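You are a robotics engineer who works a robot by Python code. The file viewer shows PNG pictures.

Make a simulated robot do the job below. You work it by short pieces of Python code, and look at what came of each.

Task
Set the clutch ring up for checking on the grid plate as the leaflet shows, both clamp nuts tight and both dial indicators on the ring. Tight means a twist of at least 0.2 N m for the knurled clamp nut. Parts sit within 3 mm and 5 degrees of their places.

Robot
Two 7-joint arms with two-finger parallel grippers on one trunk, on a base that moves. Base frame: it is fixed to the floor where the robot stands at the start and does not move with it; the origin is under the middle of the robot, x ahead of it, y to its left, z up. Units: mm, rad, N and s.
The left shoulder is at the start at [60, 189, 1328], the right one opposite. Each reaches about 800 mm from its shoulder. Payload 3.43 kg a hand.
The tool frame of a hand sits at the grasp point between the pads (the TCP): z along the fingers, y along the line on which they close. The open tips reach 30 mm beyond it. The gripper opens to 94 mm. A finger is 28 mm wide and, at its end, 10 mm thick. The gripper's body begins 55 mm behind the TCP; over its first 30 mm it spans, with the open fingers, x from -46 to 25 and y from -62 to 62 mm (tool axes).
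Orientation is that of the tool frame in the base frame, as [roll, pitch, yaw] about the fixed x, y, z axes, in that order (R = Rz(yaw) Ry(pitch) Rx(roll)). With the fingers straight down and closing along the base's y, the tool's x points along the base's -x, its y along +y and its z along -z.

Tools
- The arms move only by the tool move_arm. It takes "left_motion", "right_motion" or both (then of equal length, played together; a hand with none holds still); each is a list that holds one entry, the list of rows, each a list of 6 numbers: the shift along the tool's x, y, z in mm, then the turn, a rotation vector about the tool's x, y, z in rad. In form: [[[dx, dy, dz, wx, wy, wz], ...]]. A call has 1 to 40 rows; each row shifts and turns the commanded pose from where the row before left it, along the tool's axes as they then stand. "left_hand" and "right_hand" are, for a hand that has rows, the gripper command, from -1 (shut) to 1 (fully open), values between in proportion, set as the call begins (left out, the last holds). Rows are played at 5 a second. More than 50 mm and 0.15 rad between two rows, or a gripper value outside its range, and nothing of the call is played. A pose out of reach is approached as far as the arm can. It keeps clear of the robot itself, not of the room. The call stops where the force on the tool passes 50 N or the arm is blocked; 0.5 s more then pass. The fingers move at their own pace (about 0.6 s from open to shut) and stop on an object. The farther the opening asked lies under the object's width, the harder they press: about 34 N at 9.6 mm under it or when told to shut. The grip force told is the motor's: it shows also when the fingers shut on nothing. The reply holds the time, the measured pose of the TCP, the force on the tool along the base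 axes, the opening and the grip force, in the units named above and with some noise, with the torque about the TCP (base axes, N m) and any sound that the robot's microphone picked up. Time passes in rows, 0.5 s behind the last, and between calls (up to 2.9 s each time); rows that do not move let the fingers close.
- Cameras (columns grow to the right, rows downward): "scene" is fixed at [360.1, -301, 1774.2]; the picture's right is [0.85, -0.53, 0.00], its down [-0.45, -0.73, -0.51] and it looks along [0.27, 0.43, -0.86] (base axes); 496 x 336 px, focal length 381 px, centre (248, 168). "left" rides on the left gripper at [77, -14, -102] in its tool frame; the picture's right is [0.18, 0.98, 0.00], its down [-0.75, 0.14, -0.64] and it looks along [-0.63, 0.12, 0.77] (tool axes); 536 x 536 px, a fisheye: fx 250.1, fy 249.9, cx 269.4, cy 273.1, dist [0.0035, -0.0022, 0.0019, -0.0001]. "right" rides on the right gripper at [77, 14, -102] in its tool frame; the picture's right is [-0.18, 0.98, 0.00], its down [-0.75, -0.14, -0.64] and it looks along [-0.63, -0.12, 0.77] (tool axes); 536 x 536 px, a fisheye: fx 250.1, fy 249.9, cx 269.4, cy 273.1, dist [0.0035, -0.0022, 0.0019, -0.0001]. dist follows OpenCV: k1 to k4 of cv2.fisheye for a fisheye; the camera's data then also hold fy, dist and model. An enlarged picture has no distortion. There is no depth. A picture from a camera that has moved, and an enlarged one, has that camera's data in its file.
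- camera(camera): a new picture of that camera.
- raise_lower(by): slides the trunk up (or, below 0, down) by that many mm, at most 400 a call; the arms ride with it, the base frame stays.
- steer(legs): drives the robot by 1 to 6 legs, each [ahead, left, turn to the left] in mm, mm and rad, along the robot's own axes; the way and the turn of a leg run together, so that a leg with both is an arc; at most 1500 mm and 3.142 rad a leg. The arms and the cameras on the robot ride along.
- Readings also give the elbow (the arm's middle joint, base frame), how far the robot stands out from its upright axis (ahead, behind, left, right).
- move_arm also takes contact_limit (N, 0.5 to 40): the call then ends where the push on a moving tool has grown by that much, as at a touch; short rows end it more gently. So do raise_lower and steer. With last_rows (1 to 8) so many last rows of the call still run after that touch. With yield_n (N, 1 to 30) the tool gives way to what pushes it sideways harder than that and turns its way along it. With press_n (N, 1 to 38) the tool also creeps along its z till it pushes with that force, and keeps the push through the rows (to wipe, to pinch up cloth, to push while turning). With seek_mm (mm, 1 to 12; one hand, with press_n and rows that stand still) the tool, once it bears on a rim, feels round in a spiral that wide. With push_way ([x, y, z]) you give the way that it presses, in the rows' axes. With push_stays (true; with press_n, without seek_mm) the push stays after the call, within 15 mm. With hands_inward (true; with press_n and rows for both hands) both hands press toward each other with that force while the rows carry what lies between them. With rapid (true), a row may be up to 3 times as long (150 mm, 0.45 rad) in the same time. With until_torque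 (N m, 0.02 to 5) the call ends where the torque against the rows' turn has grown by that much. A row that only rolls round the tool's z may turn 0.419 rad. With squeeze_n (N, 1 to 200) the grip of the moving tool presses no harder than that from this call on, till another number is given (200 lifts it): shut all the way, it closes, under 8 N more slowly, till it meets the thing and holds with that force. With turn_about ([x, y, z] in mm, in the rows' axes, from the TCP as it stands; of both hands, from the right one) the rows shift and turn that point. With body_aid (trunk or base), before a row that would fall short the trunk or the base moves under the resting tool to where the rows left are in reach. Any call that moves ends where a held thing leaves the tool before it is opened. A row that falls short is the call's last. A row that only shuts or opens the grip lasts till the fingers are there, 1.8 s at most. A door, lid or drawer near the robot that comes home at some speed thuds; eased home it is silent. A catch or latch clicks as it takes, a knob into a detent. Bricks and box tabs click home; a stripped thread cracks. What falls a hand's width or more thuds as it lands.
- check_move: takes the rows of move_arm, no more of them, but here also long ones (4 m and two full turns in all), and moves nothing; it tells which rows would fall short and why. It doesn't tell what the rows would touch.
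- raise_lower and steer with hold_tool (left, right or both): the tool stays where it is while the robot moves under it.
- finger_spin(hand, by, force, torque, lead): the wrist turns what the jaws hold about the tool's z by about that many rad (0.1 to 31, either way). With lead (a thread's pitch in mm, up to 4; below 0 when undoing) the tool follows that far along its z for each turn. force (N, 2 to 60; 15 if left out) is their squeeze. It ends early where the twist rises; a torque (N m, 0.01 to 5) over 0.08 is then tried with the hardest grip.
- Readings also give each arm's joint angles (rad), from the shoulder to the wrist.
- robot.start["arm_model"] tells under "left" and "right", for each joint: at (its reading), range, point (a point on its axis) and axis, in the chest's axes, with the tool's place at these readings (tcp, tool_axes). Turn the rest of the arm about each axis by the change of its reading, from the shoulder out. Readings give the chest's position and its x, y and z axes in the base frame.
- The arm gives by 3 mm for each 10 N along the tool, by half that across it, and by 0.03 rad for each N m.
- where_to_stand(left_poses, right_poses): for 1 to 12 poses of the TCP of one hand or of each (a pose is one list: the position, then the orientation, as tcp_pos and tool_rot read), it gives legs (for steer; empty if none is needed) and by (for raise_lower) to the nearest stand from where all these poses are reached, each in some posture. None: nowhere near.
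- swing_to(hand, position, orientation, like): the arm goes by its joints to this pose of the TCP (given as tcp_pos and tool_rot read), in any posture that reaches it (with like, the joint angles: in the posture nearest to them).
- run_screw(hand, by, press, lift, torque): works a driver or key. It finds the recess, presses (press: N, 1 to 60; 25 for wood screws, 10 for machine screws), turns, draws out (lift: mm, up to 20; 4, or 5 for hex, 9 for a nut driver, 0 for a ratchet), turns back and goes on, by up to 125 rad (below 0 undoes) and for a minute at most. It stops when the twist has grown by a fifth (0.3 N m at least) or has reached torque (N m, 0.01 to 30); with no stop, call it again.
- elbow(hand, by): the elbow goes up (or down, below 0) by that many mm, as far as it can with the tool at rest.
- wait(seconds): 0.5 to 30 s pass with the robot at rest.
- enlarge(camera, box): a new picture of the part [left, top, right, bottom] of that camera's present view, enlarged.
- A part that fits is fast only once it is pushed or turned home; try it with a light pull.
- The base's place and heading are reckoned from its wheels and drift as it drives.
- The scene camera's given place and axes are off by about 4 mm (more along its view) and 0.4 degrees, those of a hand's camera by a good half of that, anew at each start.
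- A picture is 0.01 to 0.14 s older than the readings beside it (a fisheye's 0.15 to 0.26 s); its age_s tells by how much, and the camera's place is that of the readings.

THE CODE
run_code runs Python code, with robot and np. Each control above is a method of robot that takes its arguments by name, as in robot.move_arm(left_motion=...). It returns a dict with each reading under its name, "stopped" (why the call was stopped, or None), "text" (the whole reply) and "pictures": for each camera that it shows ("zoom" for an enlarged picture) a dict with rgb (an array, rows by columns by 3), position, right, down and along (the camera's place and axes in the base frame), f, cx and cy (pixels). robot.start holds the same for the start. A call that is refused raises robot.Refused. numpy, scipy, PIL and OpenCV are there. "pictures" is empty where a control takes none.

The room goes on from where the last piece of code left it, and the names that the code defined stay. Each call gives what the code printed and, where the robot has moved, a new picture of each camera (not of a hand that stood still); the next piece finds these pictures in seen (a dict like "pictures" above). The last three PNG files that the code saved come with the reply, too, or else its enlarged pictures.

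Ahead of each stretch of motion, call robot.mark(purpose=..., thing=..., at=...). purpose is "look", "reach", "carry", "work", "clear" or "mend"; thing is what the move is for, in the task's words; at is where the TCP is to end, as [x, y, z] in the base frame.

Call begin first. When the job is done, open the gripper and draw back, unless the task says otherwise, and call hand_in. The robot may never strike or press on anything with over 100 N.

Request:
begin()

```text
The code runs in /workdir/runs/start0.
clock: 0.0
left_tcp_pos: [348.2, 225.5, 1212.1]
left_tool_rot: [-3.14, -0.002, 3.141]
left_ft_force: [0.0, 0.0, 0.0]
left_torque: [-0.01, -0.02, -0.03]
left_grip_width: 94.2
left_grip_force: 0.0
left_joint angles: [0.126, 0.15, 0.183, 2.215, 0.0, 0.593, -0.126]
left_elbow: [170.4, 203.5, 1626.4]
right_tcp_pos: [349.3, -22.6, 1157.8]
right_tool_rot: [3.14, -0.001, 3.141]
right_ft_force: [0.9, -0.3, -0.4]
right_torque: [-0.03, 0.02, 0.02]
right_grip_width: 93.8
right_grip_force: 0.0
right_joint angles: [-0.52, 0.305, 0.351, 1.984, 0.0, 0.501, 0.52]
right_elbow: [206.9, -105.4, 1584.8]
trunk travel left (down, up): [-900.0, 90.0]
robot x, y, heading: [2.6, -1.5, -0.006]
stands out: [404.0, 230.0, 288.0, 278.0]
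chest position: [2.1, 0.6, 1327.4]
chest axes: [[1.0, 0.0, -0.0011], [0.0, 1.0, -0.0006], [0.0011, 0.0006, 1.0]]
at 0 s; pictures: scene, right, left
```

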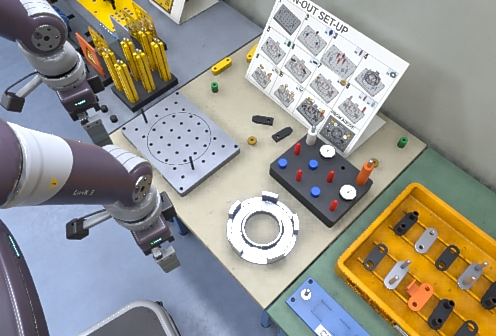

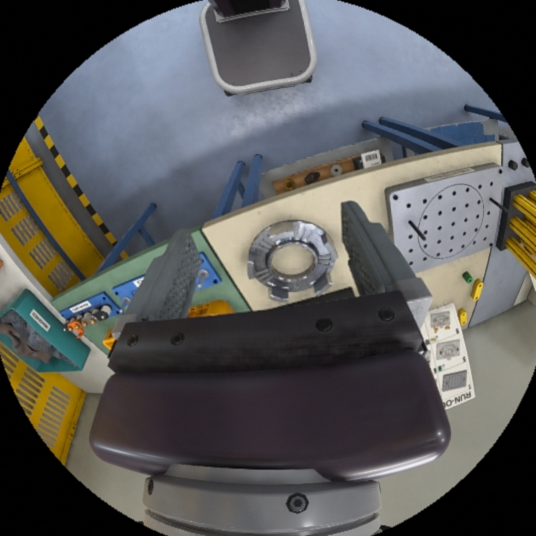

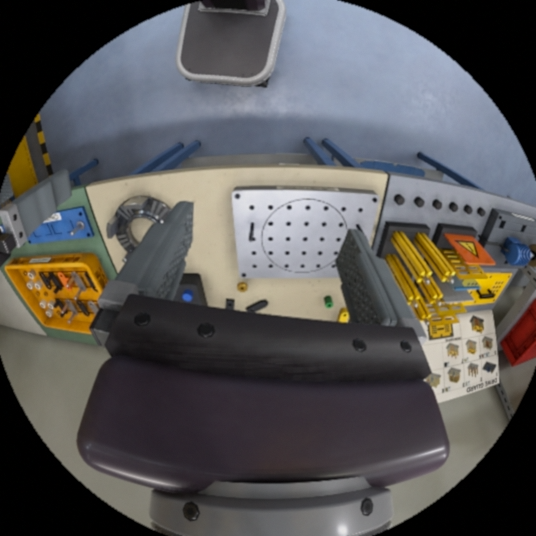

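```python
import numpy as np, cv2
from PIL import Image
print(robot.start.keys())
def save(p,name,scale=1):
    im=Image.fromarray(p['rgb'])
    if scale!=1: im=im.resize((int(im.width*scale),int(im.height*scale)),Image.LANCZOS)
    im.save(name)
r=robot.enlarge(camera='scene',box=[240,0,420,160])
print(r['text']); p=r['pictures']['zoom']; print({k:v for k,v in p.items() if k!='rgb'}, p['rgb'].shape)
save(p,'leaf.png')
```

```text
dict_keys(['stopped', 'text', 'clock', 'left_tcp_pos', 'left_tool_rot', 'left_ft_force', 'left_torque', 'left_grip_width', 'left_grip_force', 'left_joint angles', 'left_elbow', 'right_tcp_pos', 'right_tool_rot', 'right_ft_force', 'right_torque', 'right_grip_width', 'right_grip_force', 'right_joint angles', 'right_elbow', 'trunk travel left (down, up)', 'robot x, y, heading', 'stands out', 'chest position', 'chest axes', 'pictures', 'arm_model'])
2.10 times; it has an f, cx and cy of its own
{'position': array([ 360.1, -301. , 1774.2]), 'right': array([ 0.849 , -0.5284,  0.    ]), 'down': array([-0.4546, -0.7303, -0.5099]), 'along': array([ 0.2695,  0.4329, -0.8602]), 'f': 800.7, 'cx': 75.8, 'cy': 352.8, 'age_s': 0.102} (336, 496, 3)
at 0 s; pictures: leaf.png
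```

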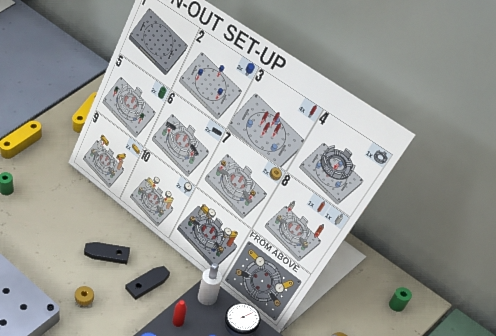

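```python
def zoom(cam,box,name=None,scale=2):
    r=robot.enlarge(camera=cam,box=box); p=r['pictures']['zoom']
    if name: save(p,name,scale)
    return p
Z={}
Z['a']=zoom('scene',[258,0,340,56],'a.png')
Z['b']=zoom('scene',[320,36,402,92],'b.png')
Z['c']=zoom('scene',[244,35,326,91],'c.png')
```

```text
at 0 s; pictures: a.png, b.png, c.png
```

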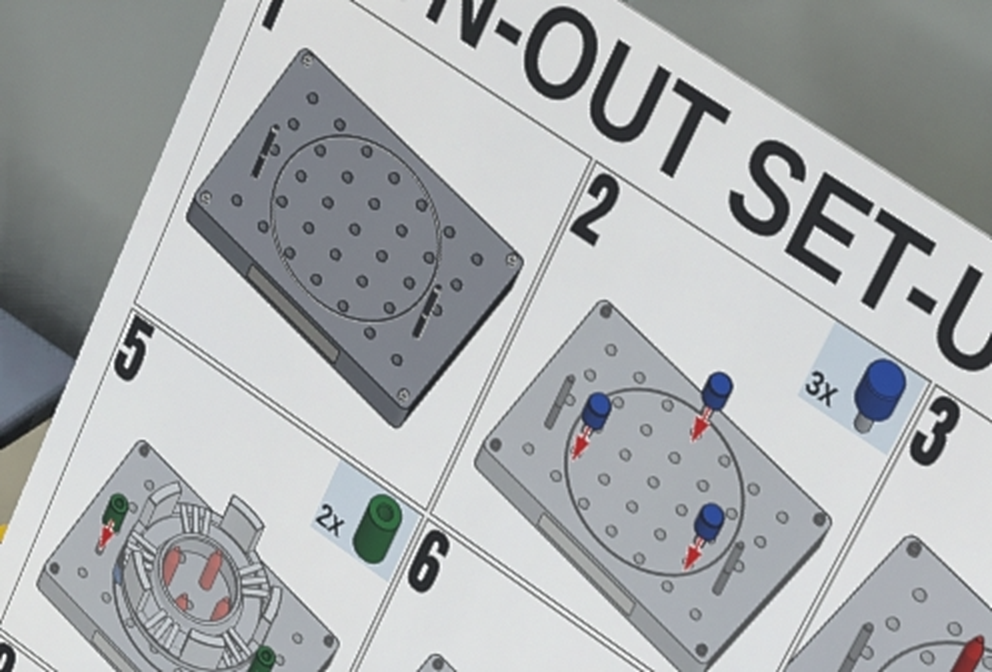

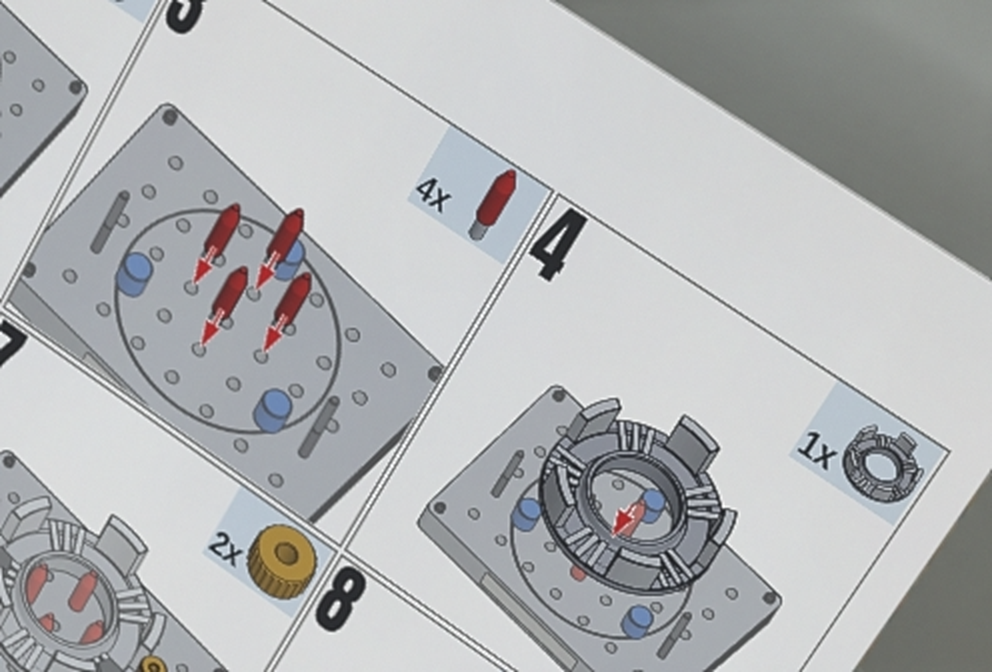

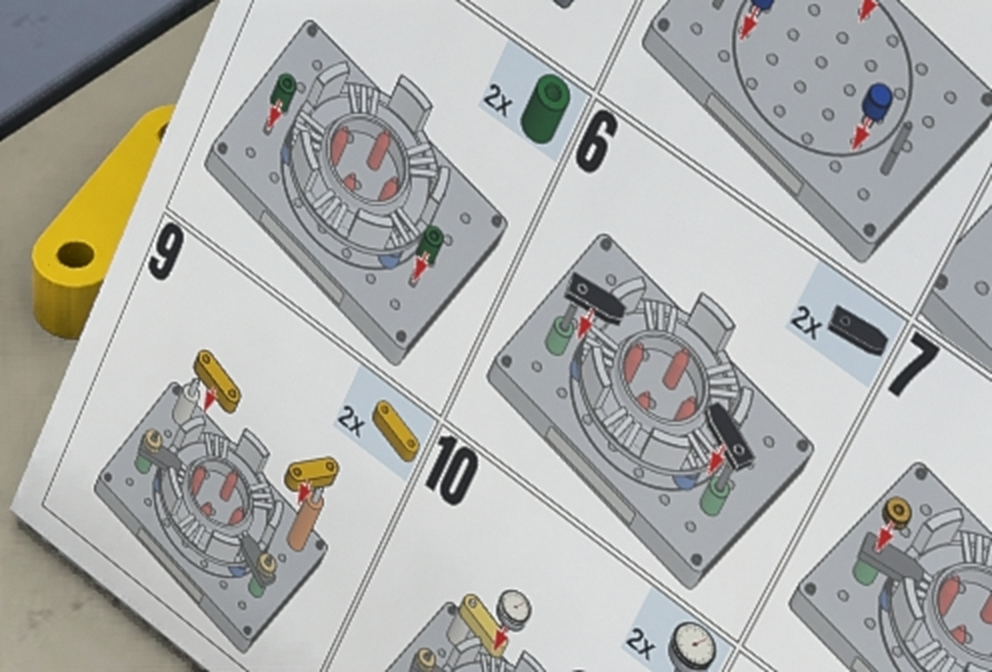

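```python
Z['d']=zoom('scene',[305,68,387,124],'d.png')
Z['e']=zoom('scene',[262,68,344,124],'e.png')
Z['f']=zoom('scene',[296,100,378,156],'f.png')
```

```text
at 0 s; pictures: d.png, e.png, f.png
```

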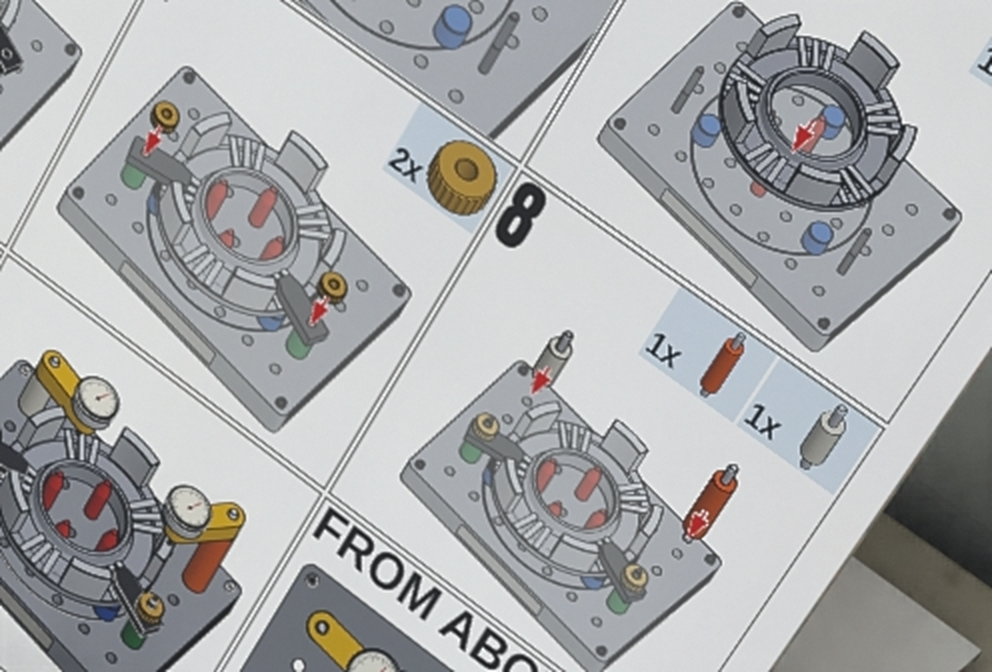

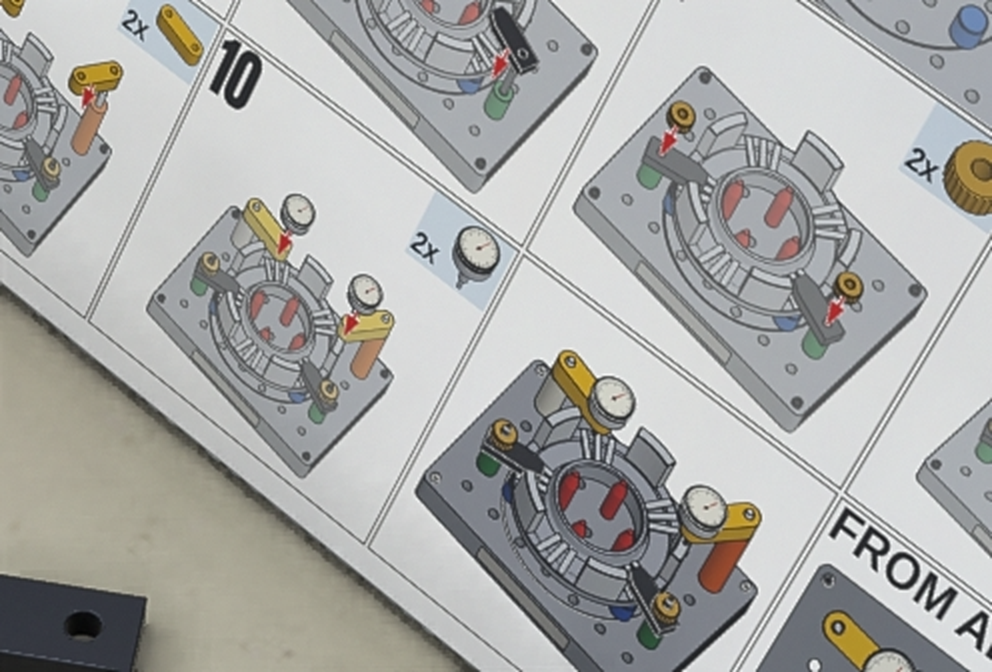

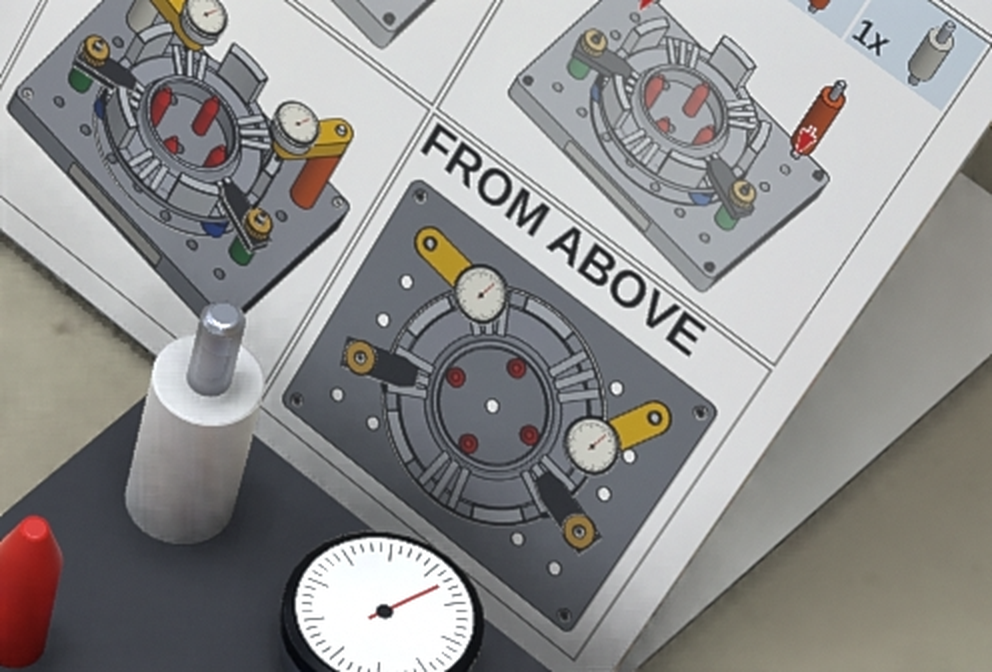

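```python
Z['plate']=zoom('scene',[100,85,260,200],'plate.png')
Z['rack']=zoom('scene',[240,110,400,230],'rack.png')
Z['ring']=zoom('scene',[205,185,325,270],'ring.png')
```

```text
at 0 s; pictures: plate.png, rack.png, ring.png
```

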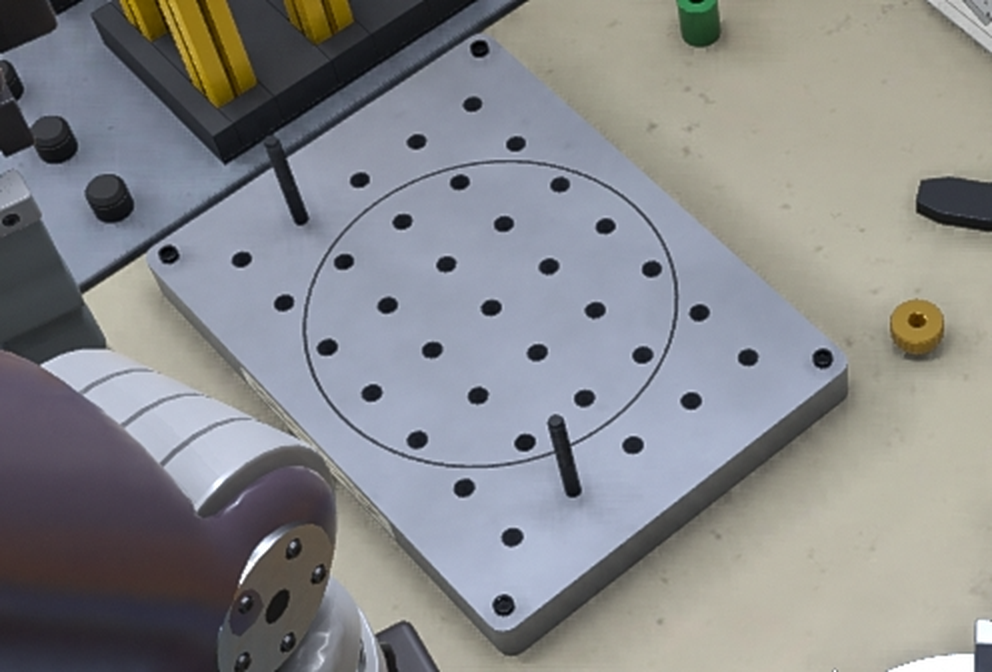

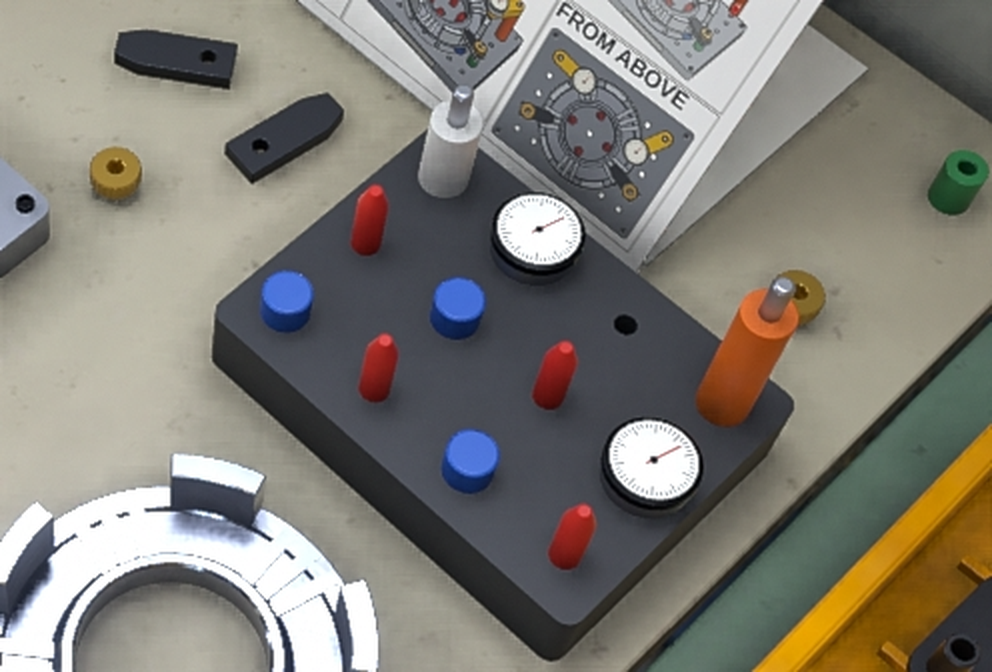

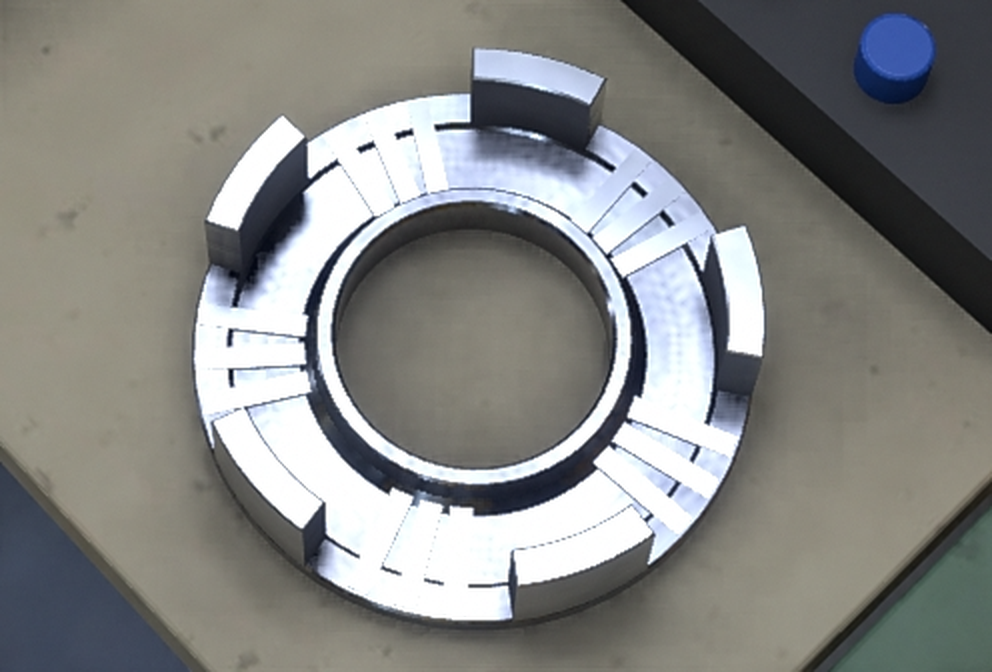

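```python
Z['far']=zoom('scene',[195,35,290,100],'far.png')
for k,p in robot.start['pictures'].items():
    print(k,{a:b for a,b in p.items() if a!='rgb'})
Z['Lplate']=zoom('left',[220,170,390,300],'Lplate.png',1.8)
Z['Rring']=zoom('right',[235,205,345,315],'Rring.png',1.8)
print({a:b for a,b in Z['Lplate'].items() if a!='rgb'})
print(robot.start['arm_model'])
```

```text
scene {'position': array([ 360.1, -301. , 1774.2]), 'right': array([ 0.849 , -0.5284,  0.    ]), 'down': array([-0.4546, -0.7303, -0.5099]), 'along': array([ 0.2695,  0.4329, -0.8602]), 'f': 381.3, 'cx': 248.0, 'cy': 168.0, 'age_s': 0.102}
right {'position': array([ 272.6,   -8.9, 1260.1]), 'right': array([ 0.1839,  0.9829, -0.0016]), 'down': array([ 0.7548, -0.1402,  0.6407]), 'along': array([ 0.6295, -0.119 , -0.7678]), 'f': 250.1, 'cx': 269.4, 'cy': 273.1, 'fy': 249.9, 'dist': array([ 0.0035, -0.0022,  0.0019, -0.0001]), 'model': 'fisheye', 'age_s': 0.209}
left {'position': array([ 271.1,  211.5, 1315.7]), 'right': array([-0.1842,  0.9829,  0.0016]), 'down': array([0.7535, 0.1402, 0.6424]), 'along': array([ 0.6312,  0.1195, -0.7663]), 'f': 250.1, 'cx': 269.4, 'cy': 273.1, 'fy': 249.9, 'dist': array([ 0.0035, -0.0022,  0.0019, -0.0001]), 'model': 'fisheye', 'age_s': 0.231}
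{'position': array([ 271.1,  211.5, 1315.7]), 'right': array([-0.1842,  0.9829,  0.0016]), 'down': array([0.7535, 0.1402, 0.6424]), 'along': array([ 0.6312,  0.1195, -0.7663]), 'f': 695.0, 'cx': 147.4, 'cy': 393.3, 'age_s': 0.231}
{'left': {'at': [0.12566, 0.1501, 0.18326, 2.21482, -0.00017, 0.59324, -0.12566], 'range': [[-2.25147, 2.25147], [-0.31416, 2.70526], [-0.45379, 1.65806], [0.03491, 2.56563], [-2.86234, 2.86234], [-2.00713, 0.95993], [-3.00197, 3.00197]], 'point': [[58.6, 188.1, -99.4], [58.5, 188.1, 0.6], [81.9, 190.9, 157.6], [165.8, 201.5, 296.3], [242.4, 211.2, 244.1], [344.6, 224.2, 91.7], [344.7, 224.2, 21.7]], 'axis': [[-0.0011, -0.0006, 1.0], [-0.1253, 0.9921, 0.0004], [-0.1253, 0.9921, 0.0004], [-0.1253, 0.9921, 0.0004], [-0.5557, -0.0706, 0.8284], [-0.1252, 0.9921, 0.0005], [-0.0012, -0.0006, 1.0]], 'slides': [False, False, False, False, False, False, False], 'tcp': [344.8, 224.3, -113.3], 'tool_axes': [[-1.0, 0.0001, -0.0012], [0.0001, 1.0, 0.0006], [0.0012, 0.0006, -1.0]]}, 'right': {'at': [-0.52098, 0.30526, 0.35133, 1.98409, 0.0, 0.50073, 0.52081], 'range': [[-2.25147, 2.25147], [-0.31416, 2.70526], [-0.45379, 1.65806], [0.03491, 2.56563], [-2.86234, 2.86234], [-2.00713, 0.95993], [-3.00197, 3.00197]], 'point': [[58.6, -189.5, -99.6], [58.5, -189.6, 0.4], [99.7, -165.9, 151.8], [207.5, -104.1, 256.6], [270.0, -68.3, 197.4], [346.8, -24.2, 36.2], [346.9, -24.2, -33.8]], 'axis': [[0.0011, 0.0006, -1.0], [-0.4977, 0.8674, -0.0001], [-0.4977, 0.8674, -0.0001], [-0.4977, 0.8674, -0.0001], [0.4175, 0.2395, -0.8766], [-0.4977, 0.8674, -0.0001], [0.0013, 0.0007, -1.0]], 'slides': [False, False, False, False, False, False, False], 'tcp': [347.0, -24.1, -168.8], 'tool_axes': [[-1.0, -0.0002, -0.0013], [-0.0002, 1.0, 0.0007], [0.0013, 0.0007, -1.0]]}}
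at 0 s; pictures: far.png, Lplate.png, Rring.png
```

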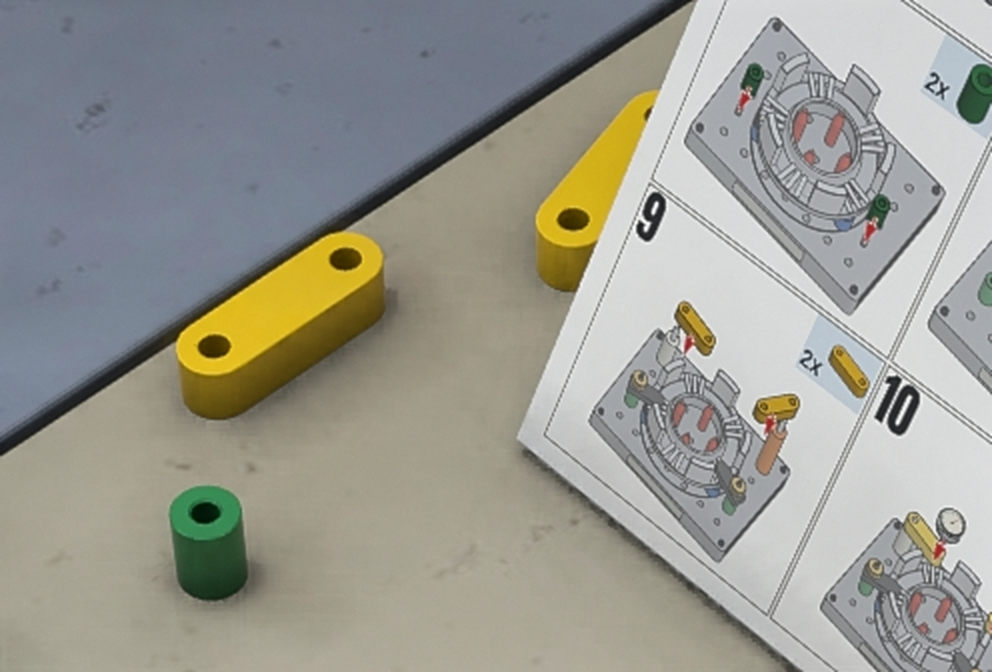

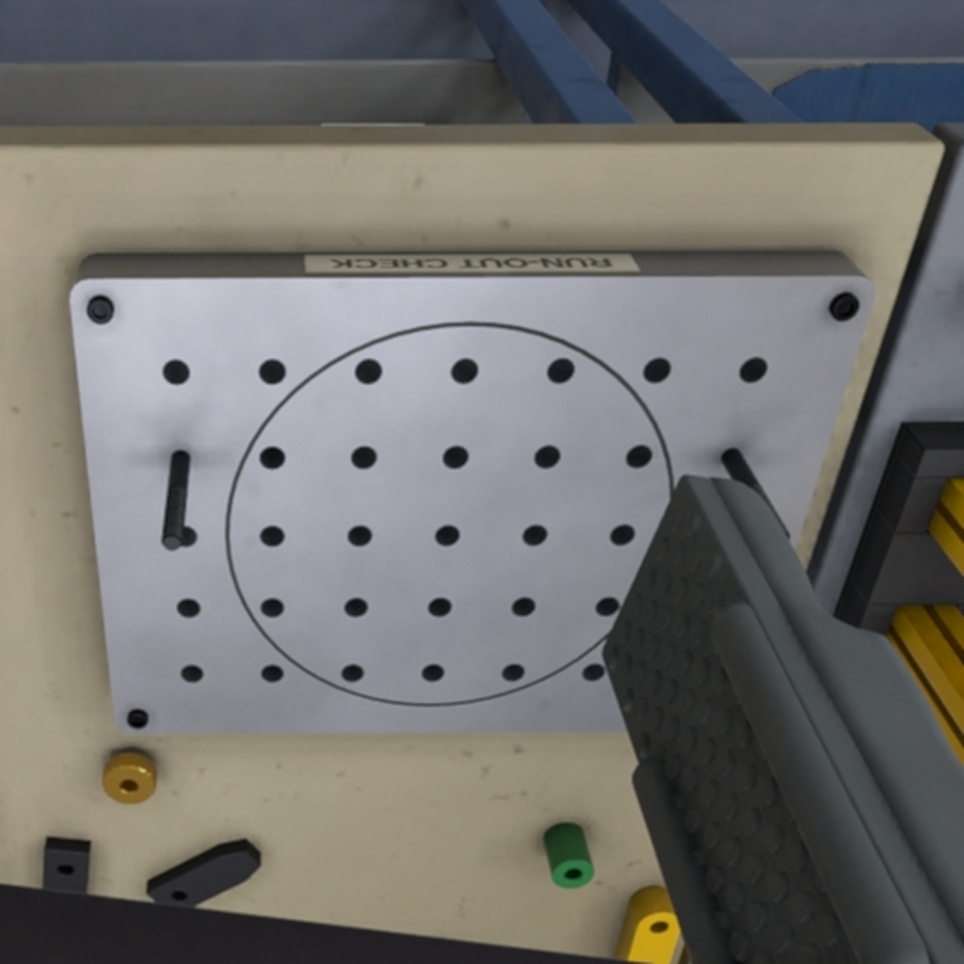

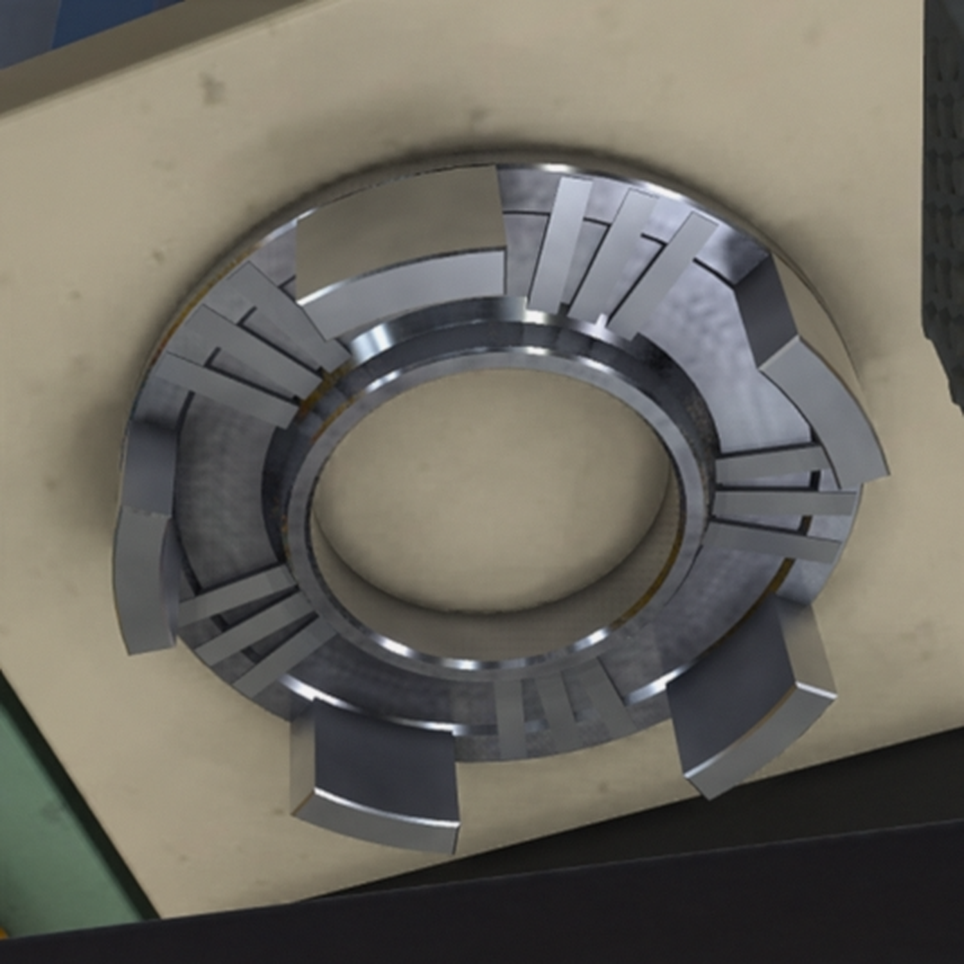

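```python
from scipy.spatial.transform import Rotation as Rot
from scipy.optimize import least_squares
from scipy import ndimage as ndi
np.set_printoptions(precision=2,suppress=True,linewidth=160)
def camR(p): return np.array([p['right'],p['down'],p['along']]).T
def ray(p,u,v):
    x=(u-p['cx'])/p['f']; y=(v-p['cy'])/p.get('fy',p['f'])
    if p.get('model')=='fisheye':
        td=np.hypot(x,y); k=p['dist']; th=td
        for _ in range(8): th=td/(1+k[0]*th**2+k[1]*th**4+k[2]*th**6+k[3]*th**8)
        s=np.sin(th)/max(td,1e-9); d=np.array([x*s,y*s,np.cos(th)])
    else: d=np.array([x,y,1.])
    d=camR(p)@d
    return np.array(p['position'],float),d/np.linalg.norm(d)
def proj(p,P):
    P=np.asarray(P,float); c=(P-p['position'])@camR(p)
    if p.get('model')=='fisheye':
        r=np.hypot(c[...,0],c[...,1]); th=np.arctan2(r,c[...,2]); k=p['dist']
        td=th*(1+k[0]*th**2+k[1]*th**4+k[2]*th**6+k[3]*th**8); s=td/np.maximum(r,1e-9)
        return np.stack([p['cx']+p['f']*c[...,0]*s,p['cy']+p['fy']*c[...,1]*s],-1)
    return np.stack([p['cx']+p['f']*c[...,0]/c[...,2],p['cy']+p['f']*c[...,1]/c[...,2]],-1)
def onz(p,u,v,z):
    o,d=ray(p,u,v); return o+d*(z-o[2])/d[2]
def tri(*rays):
    A=np.zeros((3,3));b=np.zeros(3)
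    for o,d in rays:
        M=np.eye(3)-np.outer(d,d);A+=M;b+=M@o
    X=np.linalg.solve(A,b)
    return X,[np.linalg.norm(np.cross(X-o,d)) for o,d in rays]
def blob(p,u,v,r=7):
    g=p['rgb'].astype(float).mean(2); u0,v0=int(round(u)),int(round(v))
    w=g[v0-r:v0+r+1,u0-r:u0+r+1]; hi=np.median(np.r_[w[0],w[-1],w[:,0],w[:,-1]]); lo=w.min()
    m=np.clip((hi-w)/(hi-lo)*1.6-0.3,0,1); yy,xx=np.mgrid[-r:r+1,-r:r+1]
    return np.array([u0+(m*xx).sum()/m.sum(),v0+(m*yy).sum()/m.sum()])
# grid index (i: away from the robot -2..2, j: to the left -3..3)
S={(-2,3):(241,259),(-2,2):(284,302),(-2,1):(327,347),(-2,0):(372,393),(-2,-1):(417,439),(-2,-2):(464,488),(-2,-3):(512,537),
(-1,2):(344,261),(-1,1):(388,305),(-1,0):(432,350),(-1,-1):(478,395),(-1,-2):(525,442),
(0,3):(360,180),(0,2):(402,222),(0,1):(446,264),(0,0):(491,307),(0,-1):(537,352),(0,-2):(584,398),(0,-3):(633,445),
(1,3):(417,141),(1,2):(459,182),(1,1):(504,223),(1,0):(549,266),(1,-1):(595,310),(1,-2):(642,355),(1,-3):(691,401),
(2,3):(473,104),(2,2):(516,144),(2,1):(560,184),(2,0):(605,226),(2,-1):(651,269),(2,-2):(699,313),(2,-3):(748,357)}
L={(-2,-3):(176,372),(-2,-2):(272,372),(-2,-1):(368,371),(-2,0):(464,371),(-2,1):(560,370),(-2,2):(657,370),(-2,3):(753,370),
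(-1,-2):(272,457),(-1,-1):(364,457),(-1,0):(455,457),(-1,1):(547,457),(-1,2):(638,456),
(0,-2):(272,536),(0,-1):(360,536),(0,0):(447,536),(0,1):(535,535),(0,2):(622,535),
(1,-3):(188,608),(1,-2):(272,608),(1,-1):(356,607),(1,0):(440,607),(1,1):(523,607),
(2,-3):(191,673),(2,-2):(272,673),(2,-1):(352,673),(2,0):(432,672),(2,1):(513,672)}
Sb={k:blob(Z['plate'],v[0]/2,v[1]/2,8) for k,v in S.items()}
Lb={k:blob(Z['Lplate'],v[0]/1.8,v[1]/1.8,11) for k,v in L.items()}
for k in L:
    X,e=tri(ray(Z['plate'],*Sb[k]),ray(Z['Lplate'],*Lb[k])); print(k,X,np.round(e,1))
```

```text
(-2, -3) [475.7  216.99 882.09] [0.6 0.6]
(-2, -2) [468.63 251.86 882.92] [0.5 0.5]
(-2, -1) [460.88 285.9  884.35] [0.3 0.3]
(-2, 0) [454.45 320.99 884.94] [0.5 0.5]
(-2, 1) [447.28 355.32 886.09] [0.5 0.5]
(-2, 2) [440.21 389.33 887.5 ] [0.5 0.5]
(-2, 3) [433.1  423.12 889.02] [0.6 0.6]
(-1, -2) [503.79 258.33 882.32] [0.8 0.8]
(-1, -1) [496.55 293.31 883.97] [0.9 0.9]
(-1, 0) [489.44 327.86 884.93] [0.8 0.8]
(-1, 1) [482.34 362.26 885.93] [0.9 0.9]
(-1, 2) [474.7  396.04 888.45] [1.1 1.1]
(0, -2) [538.74 265.47 883.18] [1.2 1.2]
(0, -1) [531.65 300.19 883.9 ] [1.2 1.2]
(0, 0) [524.49 334.8  884.78] [1.2 1.2]
(0, 1) [517.31 369.19 885.79] [1.2 1.2]
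(0, 2) [510.18 403.48 886.79] [1.3 1.3]
(1, -3) [581.11 237.54 882.38] [1.5 1.5]
(1, -2) [574.38 271.67 883.15] [1.2 1.2]
(1, -1) [566.81 307.14 883.76] [1.5 1.5]
(1, 0) [559.63 341.77 884.63] [1.6 1.6]
(1, 1) [552.45 376.26 885.46] [1.6 1.6]
(2, -3) [616.3  244.41 882.4 ] [1.8 1.8]
(2, -2) [609.36 279.87 881.97] [1.9 1.9]
(2, -1) [602.52 313.68 884.45] [1.8 1.8]
(2, 0) [594.88 348.8  884.28] [1.9 1.9]
(2, 1) [588.72 384.2  884.87] [1.9 1.9]
at 0 s; pictures: none, as the robot has not moved
```

```python
for i in range(3):
    r=robot.camera(camera='left'); p=r['pictures']['left']; print(r.keys(), p['position'],p['right'],p['along'])
print(r['text'])
print(robot.start['left_joint angles'],robot.start['left_tcp_pos'],robot.start['left_tool_rot'])
sc=robot.start['pictures']['scene']
# plate thickness from the near corner
top=onz(Z['plate'],512/2,630/2,885); print('corner top',top)
for z in (860,865,870): print(z,onz(Z['plate'],512/2,654/2,z))
zt=865
for n,(u,v) in dict(green1=(214,90),green2=(401,145),y1=(221,68),y2=(251,57),nut1=(252,142),nut2=(375,164),strap1=(262,121),strap2=(282,134),ring=(262,228),tableFR=(263,308),tableBR=(426,145),tableFL=(112,133),leafL=(246,78),leafR=(346,158),leafback=(385,121),rackFR=(330,228),rackFL=(270,173)).items():
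    print(n,onz(sc,u,v,zt))
```

```text
dict_keys(['stopped', 'text', 'taken', 'pictures']) [ 271.1  211.5 1315.7] [-0.18  0.98  0.  ] [ 0.63  0.12 -0.77]
dict_keys(['stopped', 'text', 'taken', 'pictures']) [ 271.1  211.5 1315.7] [-0.18  0.98  0.  ] [ 0.63  0.12 -0.77]
dict_keys(['stopped', 'text', 'taken', 'pictures']) [ 271.1  211.5 1315.7] [-0.18  0.98  0.  ] [ 0.63  0.12 -0.77]
taken
[0.126, 0.15, 0.183, 2.215, 0.0, 0.593, -0.126] [348.2, 225.5, 1212.1] [-3.14, -0.002, 3.141]
corner top [454.24 172.6  885.  ]
860 [451.31 174.94 860.  ]
865 [450.81 172.33 865.  ]
870 [450.31 169.73 870.  ]
green1 [705.06 456.06 865.  ]
green2 [1059.   -10.6  865. ]
y1 [771.36 527.32 865.  ]
y2 [881.94 518.24 865.  ]
nut1 [700.9  224.58 865.  ]
nut2 [952.56 -19.61 865.  ]
strap1 [766.85 273.15 865.  ]
strap2 [790.57 202.18 865.  ]
ring [581.63 -12.34 865.  ]
tableFR [ 478.14 -176.03  865.  ]
tableBR [1120.02  -48.57  865.  ]
tableFL [369.5  468.48 865.  ]
leafL [817.68 446.23 865.  ]
leafR [896.53  38.54 865.  ]
leafback [1079.14   78.79  865.  ]
rackFR [ 728.01 -103.44  865.  ]
rackFL [687.88 111.01 865.  ]
at 0 s; pictures: none, as the robot has not moved
```

```python
a=zoom('left',[150,0,400,200],'a.png',1.8)
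b=zoom('right',[150,0,420,220],'b.png',1.8)
Z['Lfloor']=a;Z['Rfloor']=b
d=[np.pi,0,np.pi+0.2]
for nm,kw in dict(
 g2=dict(right_poses=[[1059,-10,885]+d]),
 n2=dict(right_poses=[[952,-19,885]+d]),
 y2=dict(left_poses=[[900,518,885]+d]),
 rack=dict(right_poses=[[850,-50,930]+d,[525,335,930]+d]),
).items():
    try:
        r=robot.where_to_stand(**kw); print(nm,r['text'])
    except Exception as e: print(nm,e)
```

```text
g2 legs: None
by: None
n2 legs: [[300.0, -75.0, 0.0], [0.0, 0.0, 1.571]]
by: -200.0
y2 legs: None
by: None
rack legs: [[225.0, 75.0, 0.0], [0.0, 0.0, 0.524]]
by: -200.0
at 0 s; pictures: scene, a.png, b.png
```

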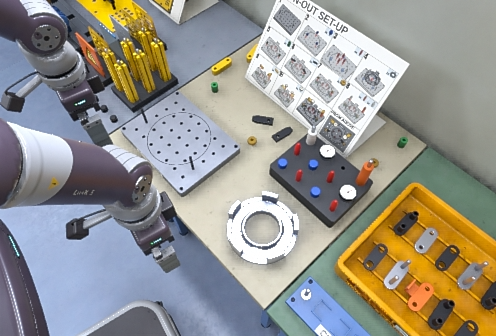

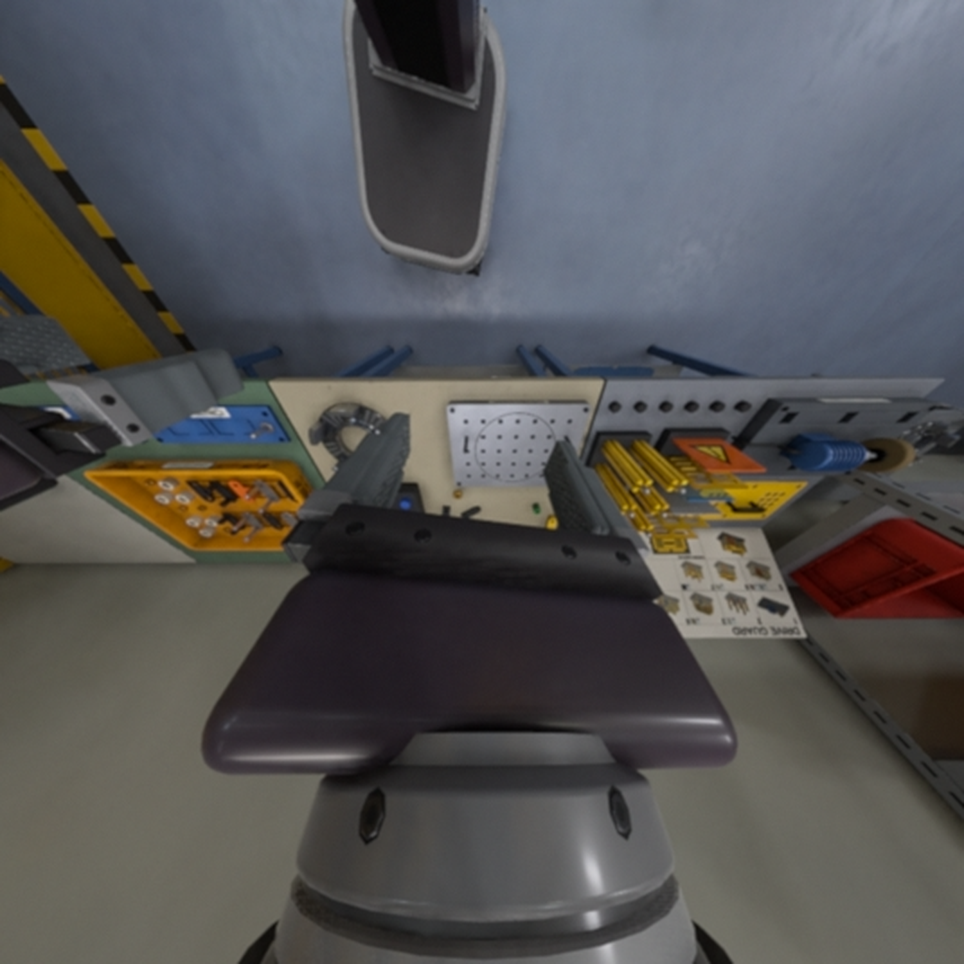

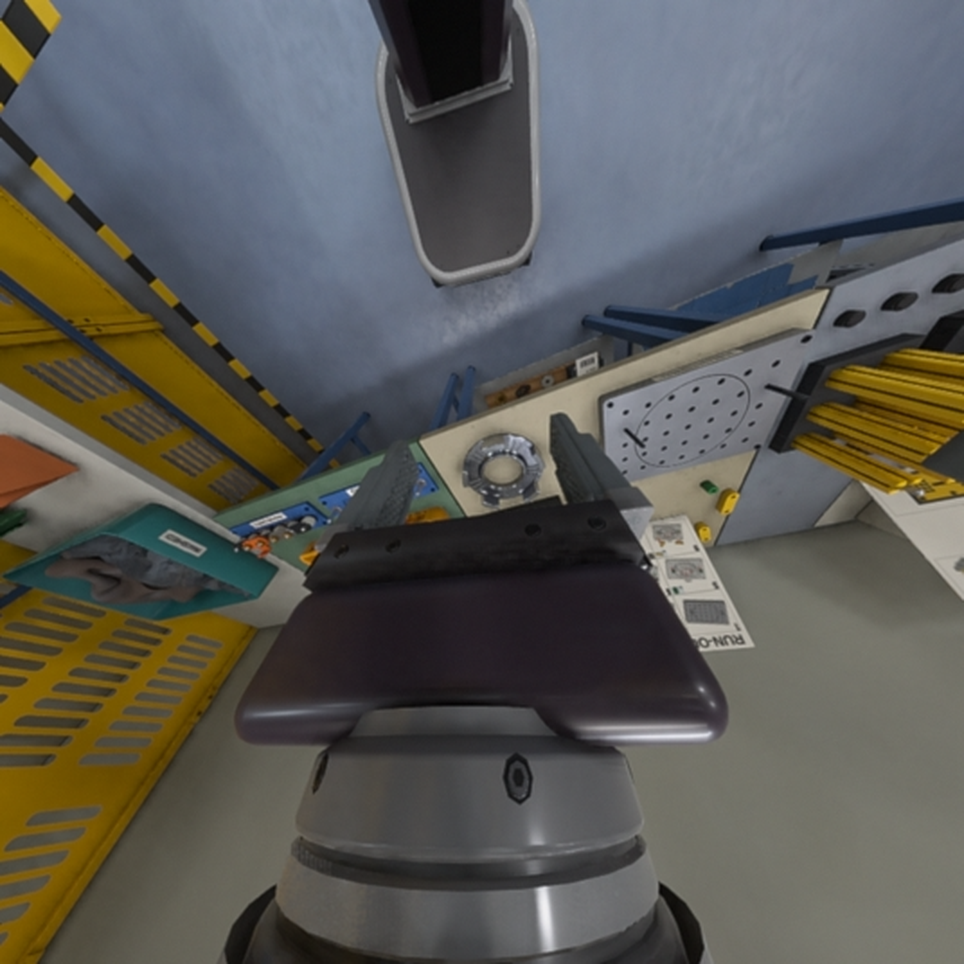

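```python
U=np.array([np.cos(0.2),np.sin(0.2),0]);W=np.array([-np.sin(0.2),np.cos(0.2),0])
def uw(P): return np.array([P@U,P@W,P[2]])
s=1.8
for n,pa,pb in [('baseFR',(385,252),(437,280)),('baseFL',(475,265),(527,257)),('colFR',(372,70),(408,118)),('colFL',(477,105),(512,82)),('legR',(410,348),(472,368)),('legL',(521,348),(586,321)),('tableFR',(269,379),(418,439)),('tableFL',(604,378),(827,289))]:
    X,e=tri(ray(a,pa[0]/s,pa[1]/s),ray(b,pb[0]/s,pb[1]/s)); print(n,X,uw(X),np.round(e,1))
c=zoom('right',[215,110,400,250],'c.png',1.8)
d_=zoom('right',[380,240,520,400],'d.png',1.8)
```

```text
baseFR [ 209.86 -170.83  104.89] [ 171.74 -209.12  104.89] [10.5 10.5]
baseFL [195.81 170.63  98.28] [225.81 128.33  98.28] [3.6 3.6]
colFR [ -94.49 -130.51  240.96] [-118.54 -109.14  240.96] [1.3 1.3]
colFL [-96.   131.08 237.85] [-68.04 147.54 237.85] [0.2 0.2]
legR [ 557.31 -118.55  -45.27] [ 522.65 -226.91  -45.27] [0.5 0.5]
legL [454.51 456.75 -51.76] [536.2  357.35 -51.76] [4.3 4.3]
tableFR [ 481.54 -188.47  830.45] [ 434.49 -280.38  830.45] [0. 0.]
tableFL [355.95 478.02 833.77] [443.82 397.78 833.77] [1.8 1.8]
at 0 s; pictures: c.png, d.png
```

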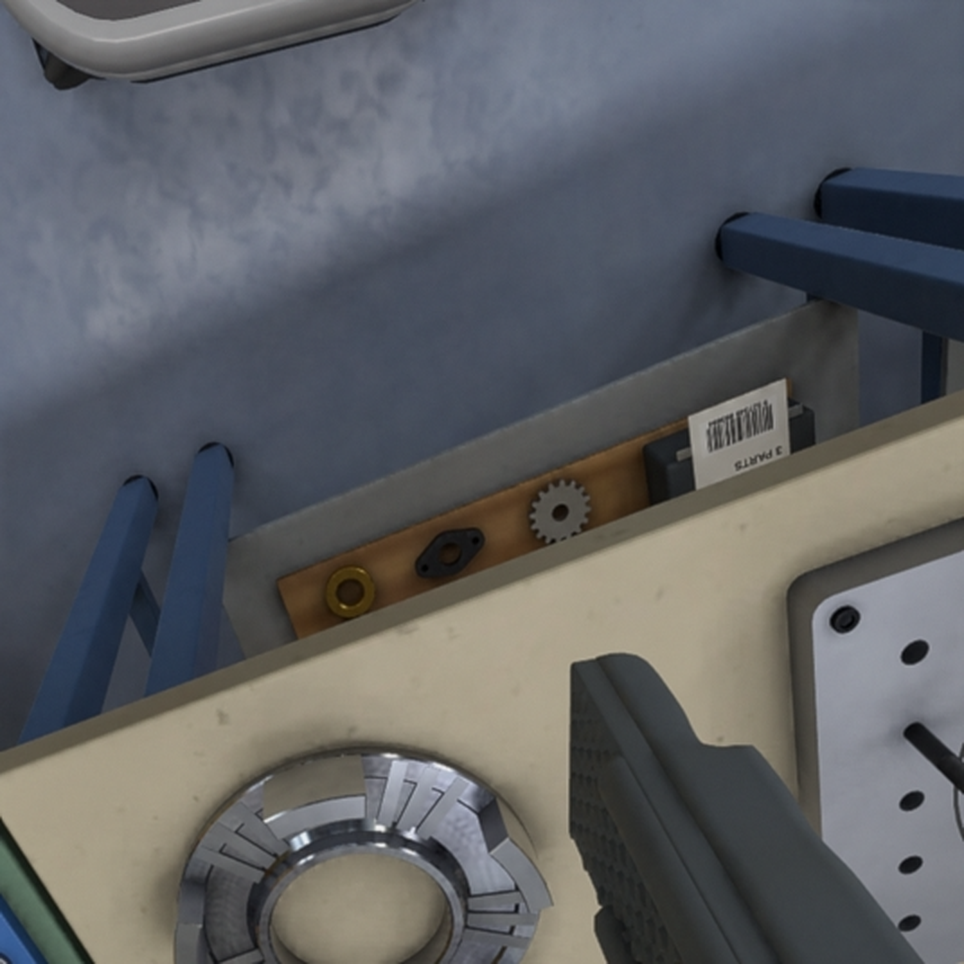

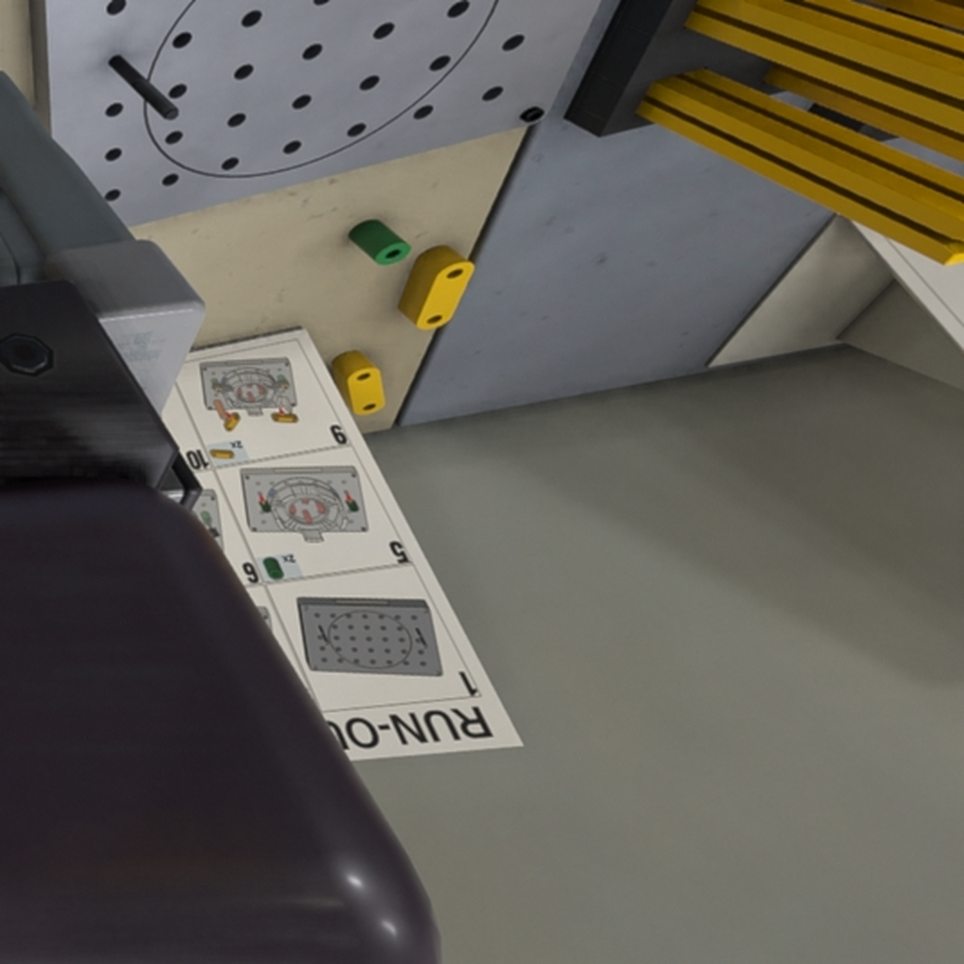

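```python
keys=list(Sb)
Hs,_=cv2.findHomography(np.array([Sb[k] for k in keys]),np.array(keys,float))
def hom(H,p):
    q=H@np.array([p[0],p[1],1.]); return q[:2]/q[2]
for c in [(168,254),(479,48),(822,358),(504,604),(301,221),(573,492)]:
    print(c,hom(Hs,(c[0]/2,c[1]/2)))
def rect(p,corners,name,sc=130,ci=2.59,cj=3.72):
    # corners (2x pixels): front-left, back-left, back-right, front-right screws
    G=[(-ci,cj),(ci,cj),(ci,-cj),(-ci,-cj)]
    def px(i,j): return ((4.4-j)*sc,(3.6-i)*sc)
    H=cv2.getPerspectiveTransform(np.float32(corners)/2,np.float32([px(*g) for g in G]))
    im=cv2.warpPerspective(p['rgb'],H,(int(8.8*sc),int(7*sc)),flags=cv2.INTER_CUBIC)
    for i in range(-2,3):
        for j in range(-3,4):
            x,y=px(i,j); cv2.drawMarker(im,(int(x),int(y)),(255,0,255),cv2.MARKER_CROSS,10,1)
    Image.fromarray(im).save(name); return H,im
rect(Z['a'],[(495,444),(605,310),(821,519),(701,650)],'p2.png')
rect(Z['f'],[(297,400),(419,196),(700,412),(564,615)],'top.png')
rect(Z['d'],[(419,465),(521,370),(708,561),(595,662)],'p8.png')
```

```text
(168, 254) [-2.68  3.75]
(479, 48) [2.71 3.76]
(822, 358) [ 2.71 -3.7 ]
(504, 604) [-2.66 -3.69]
(301, 221) [-1.02  2.96]
(573, 492) [-1.01 -3.02]
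at 0 s; pictures: p2.png, top.png, p8.png
```

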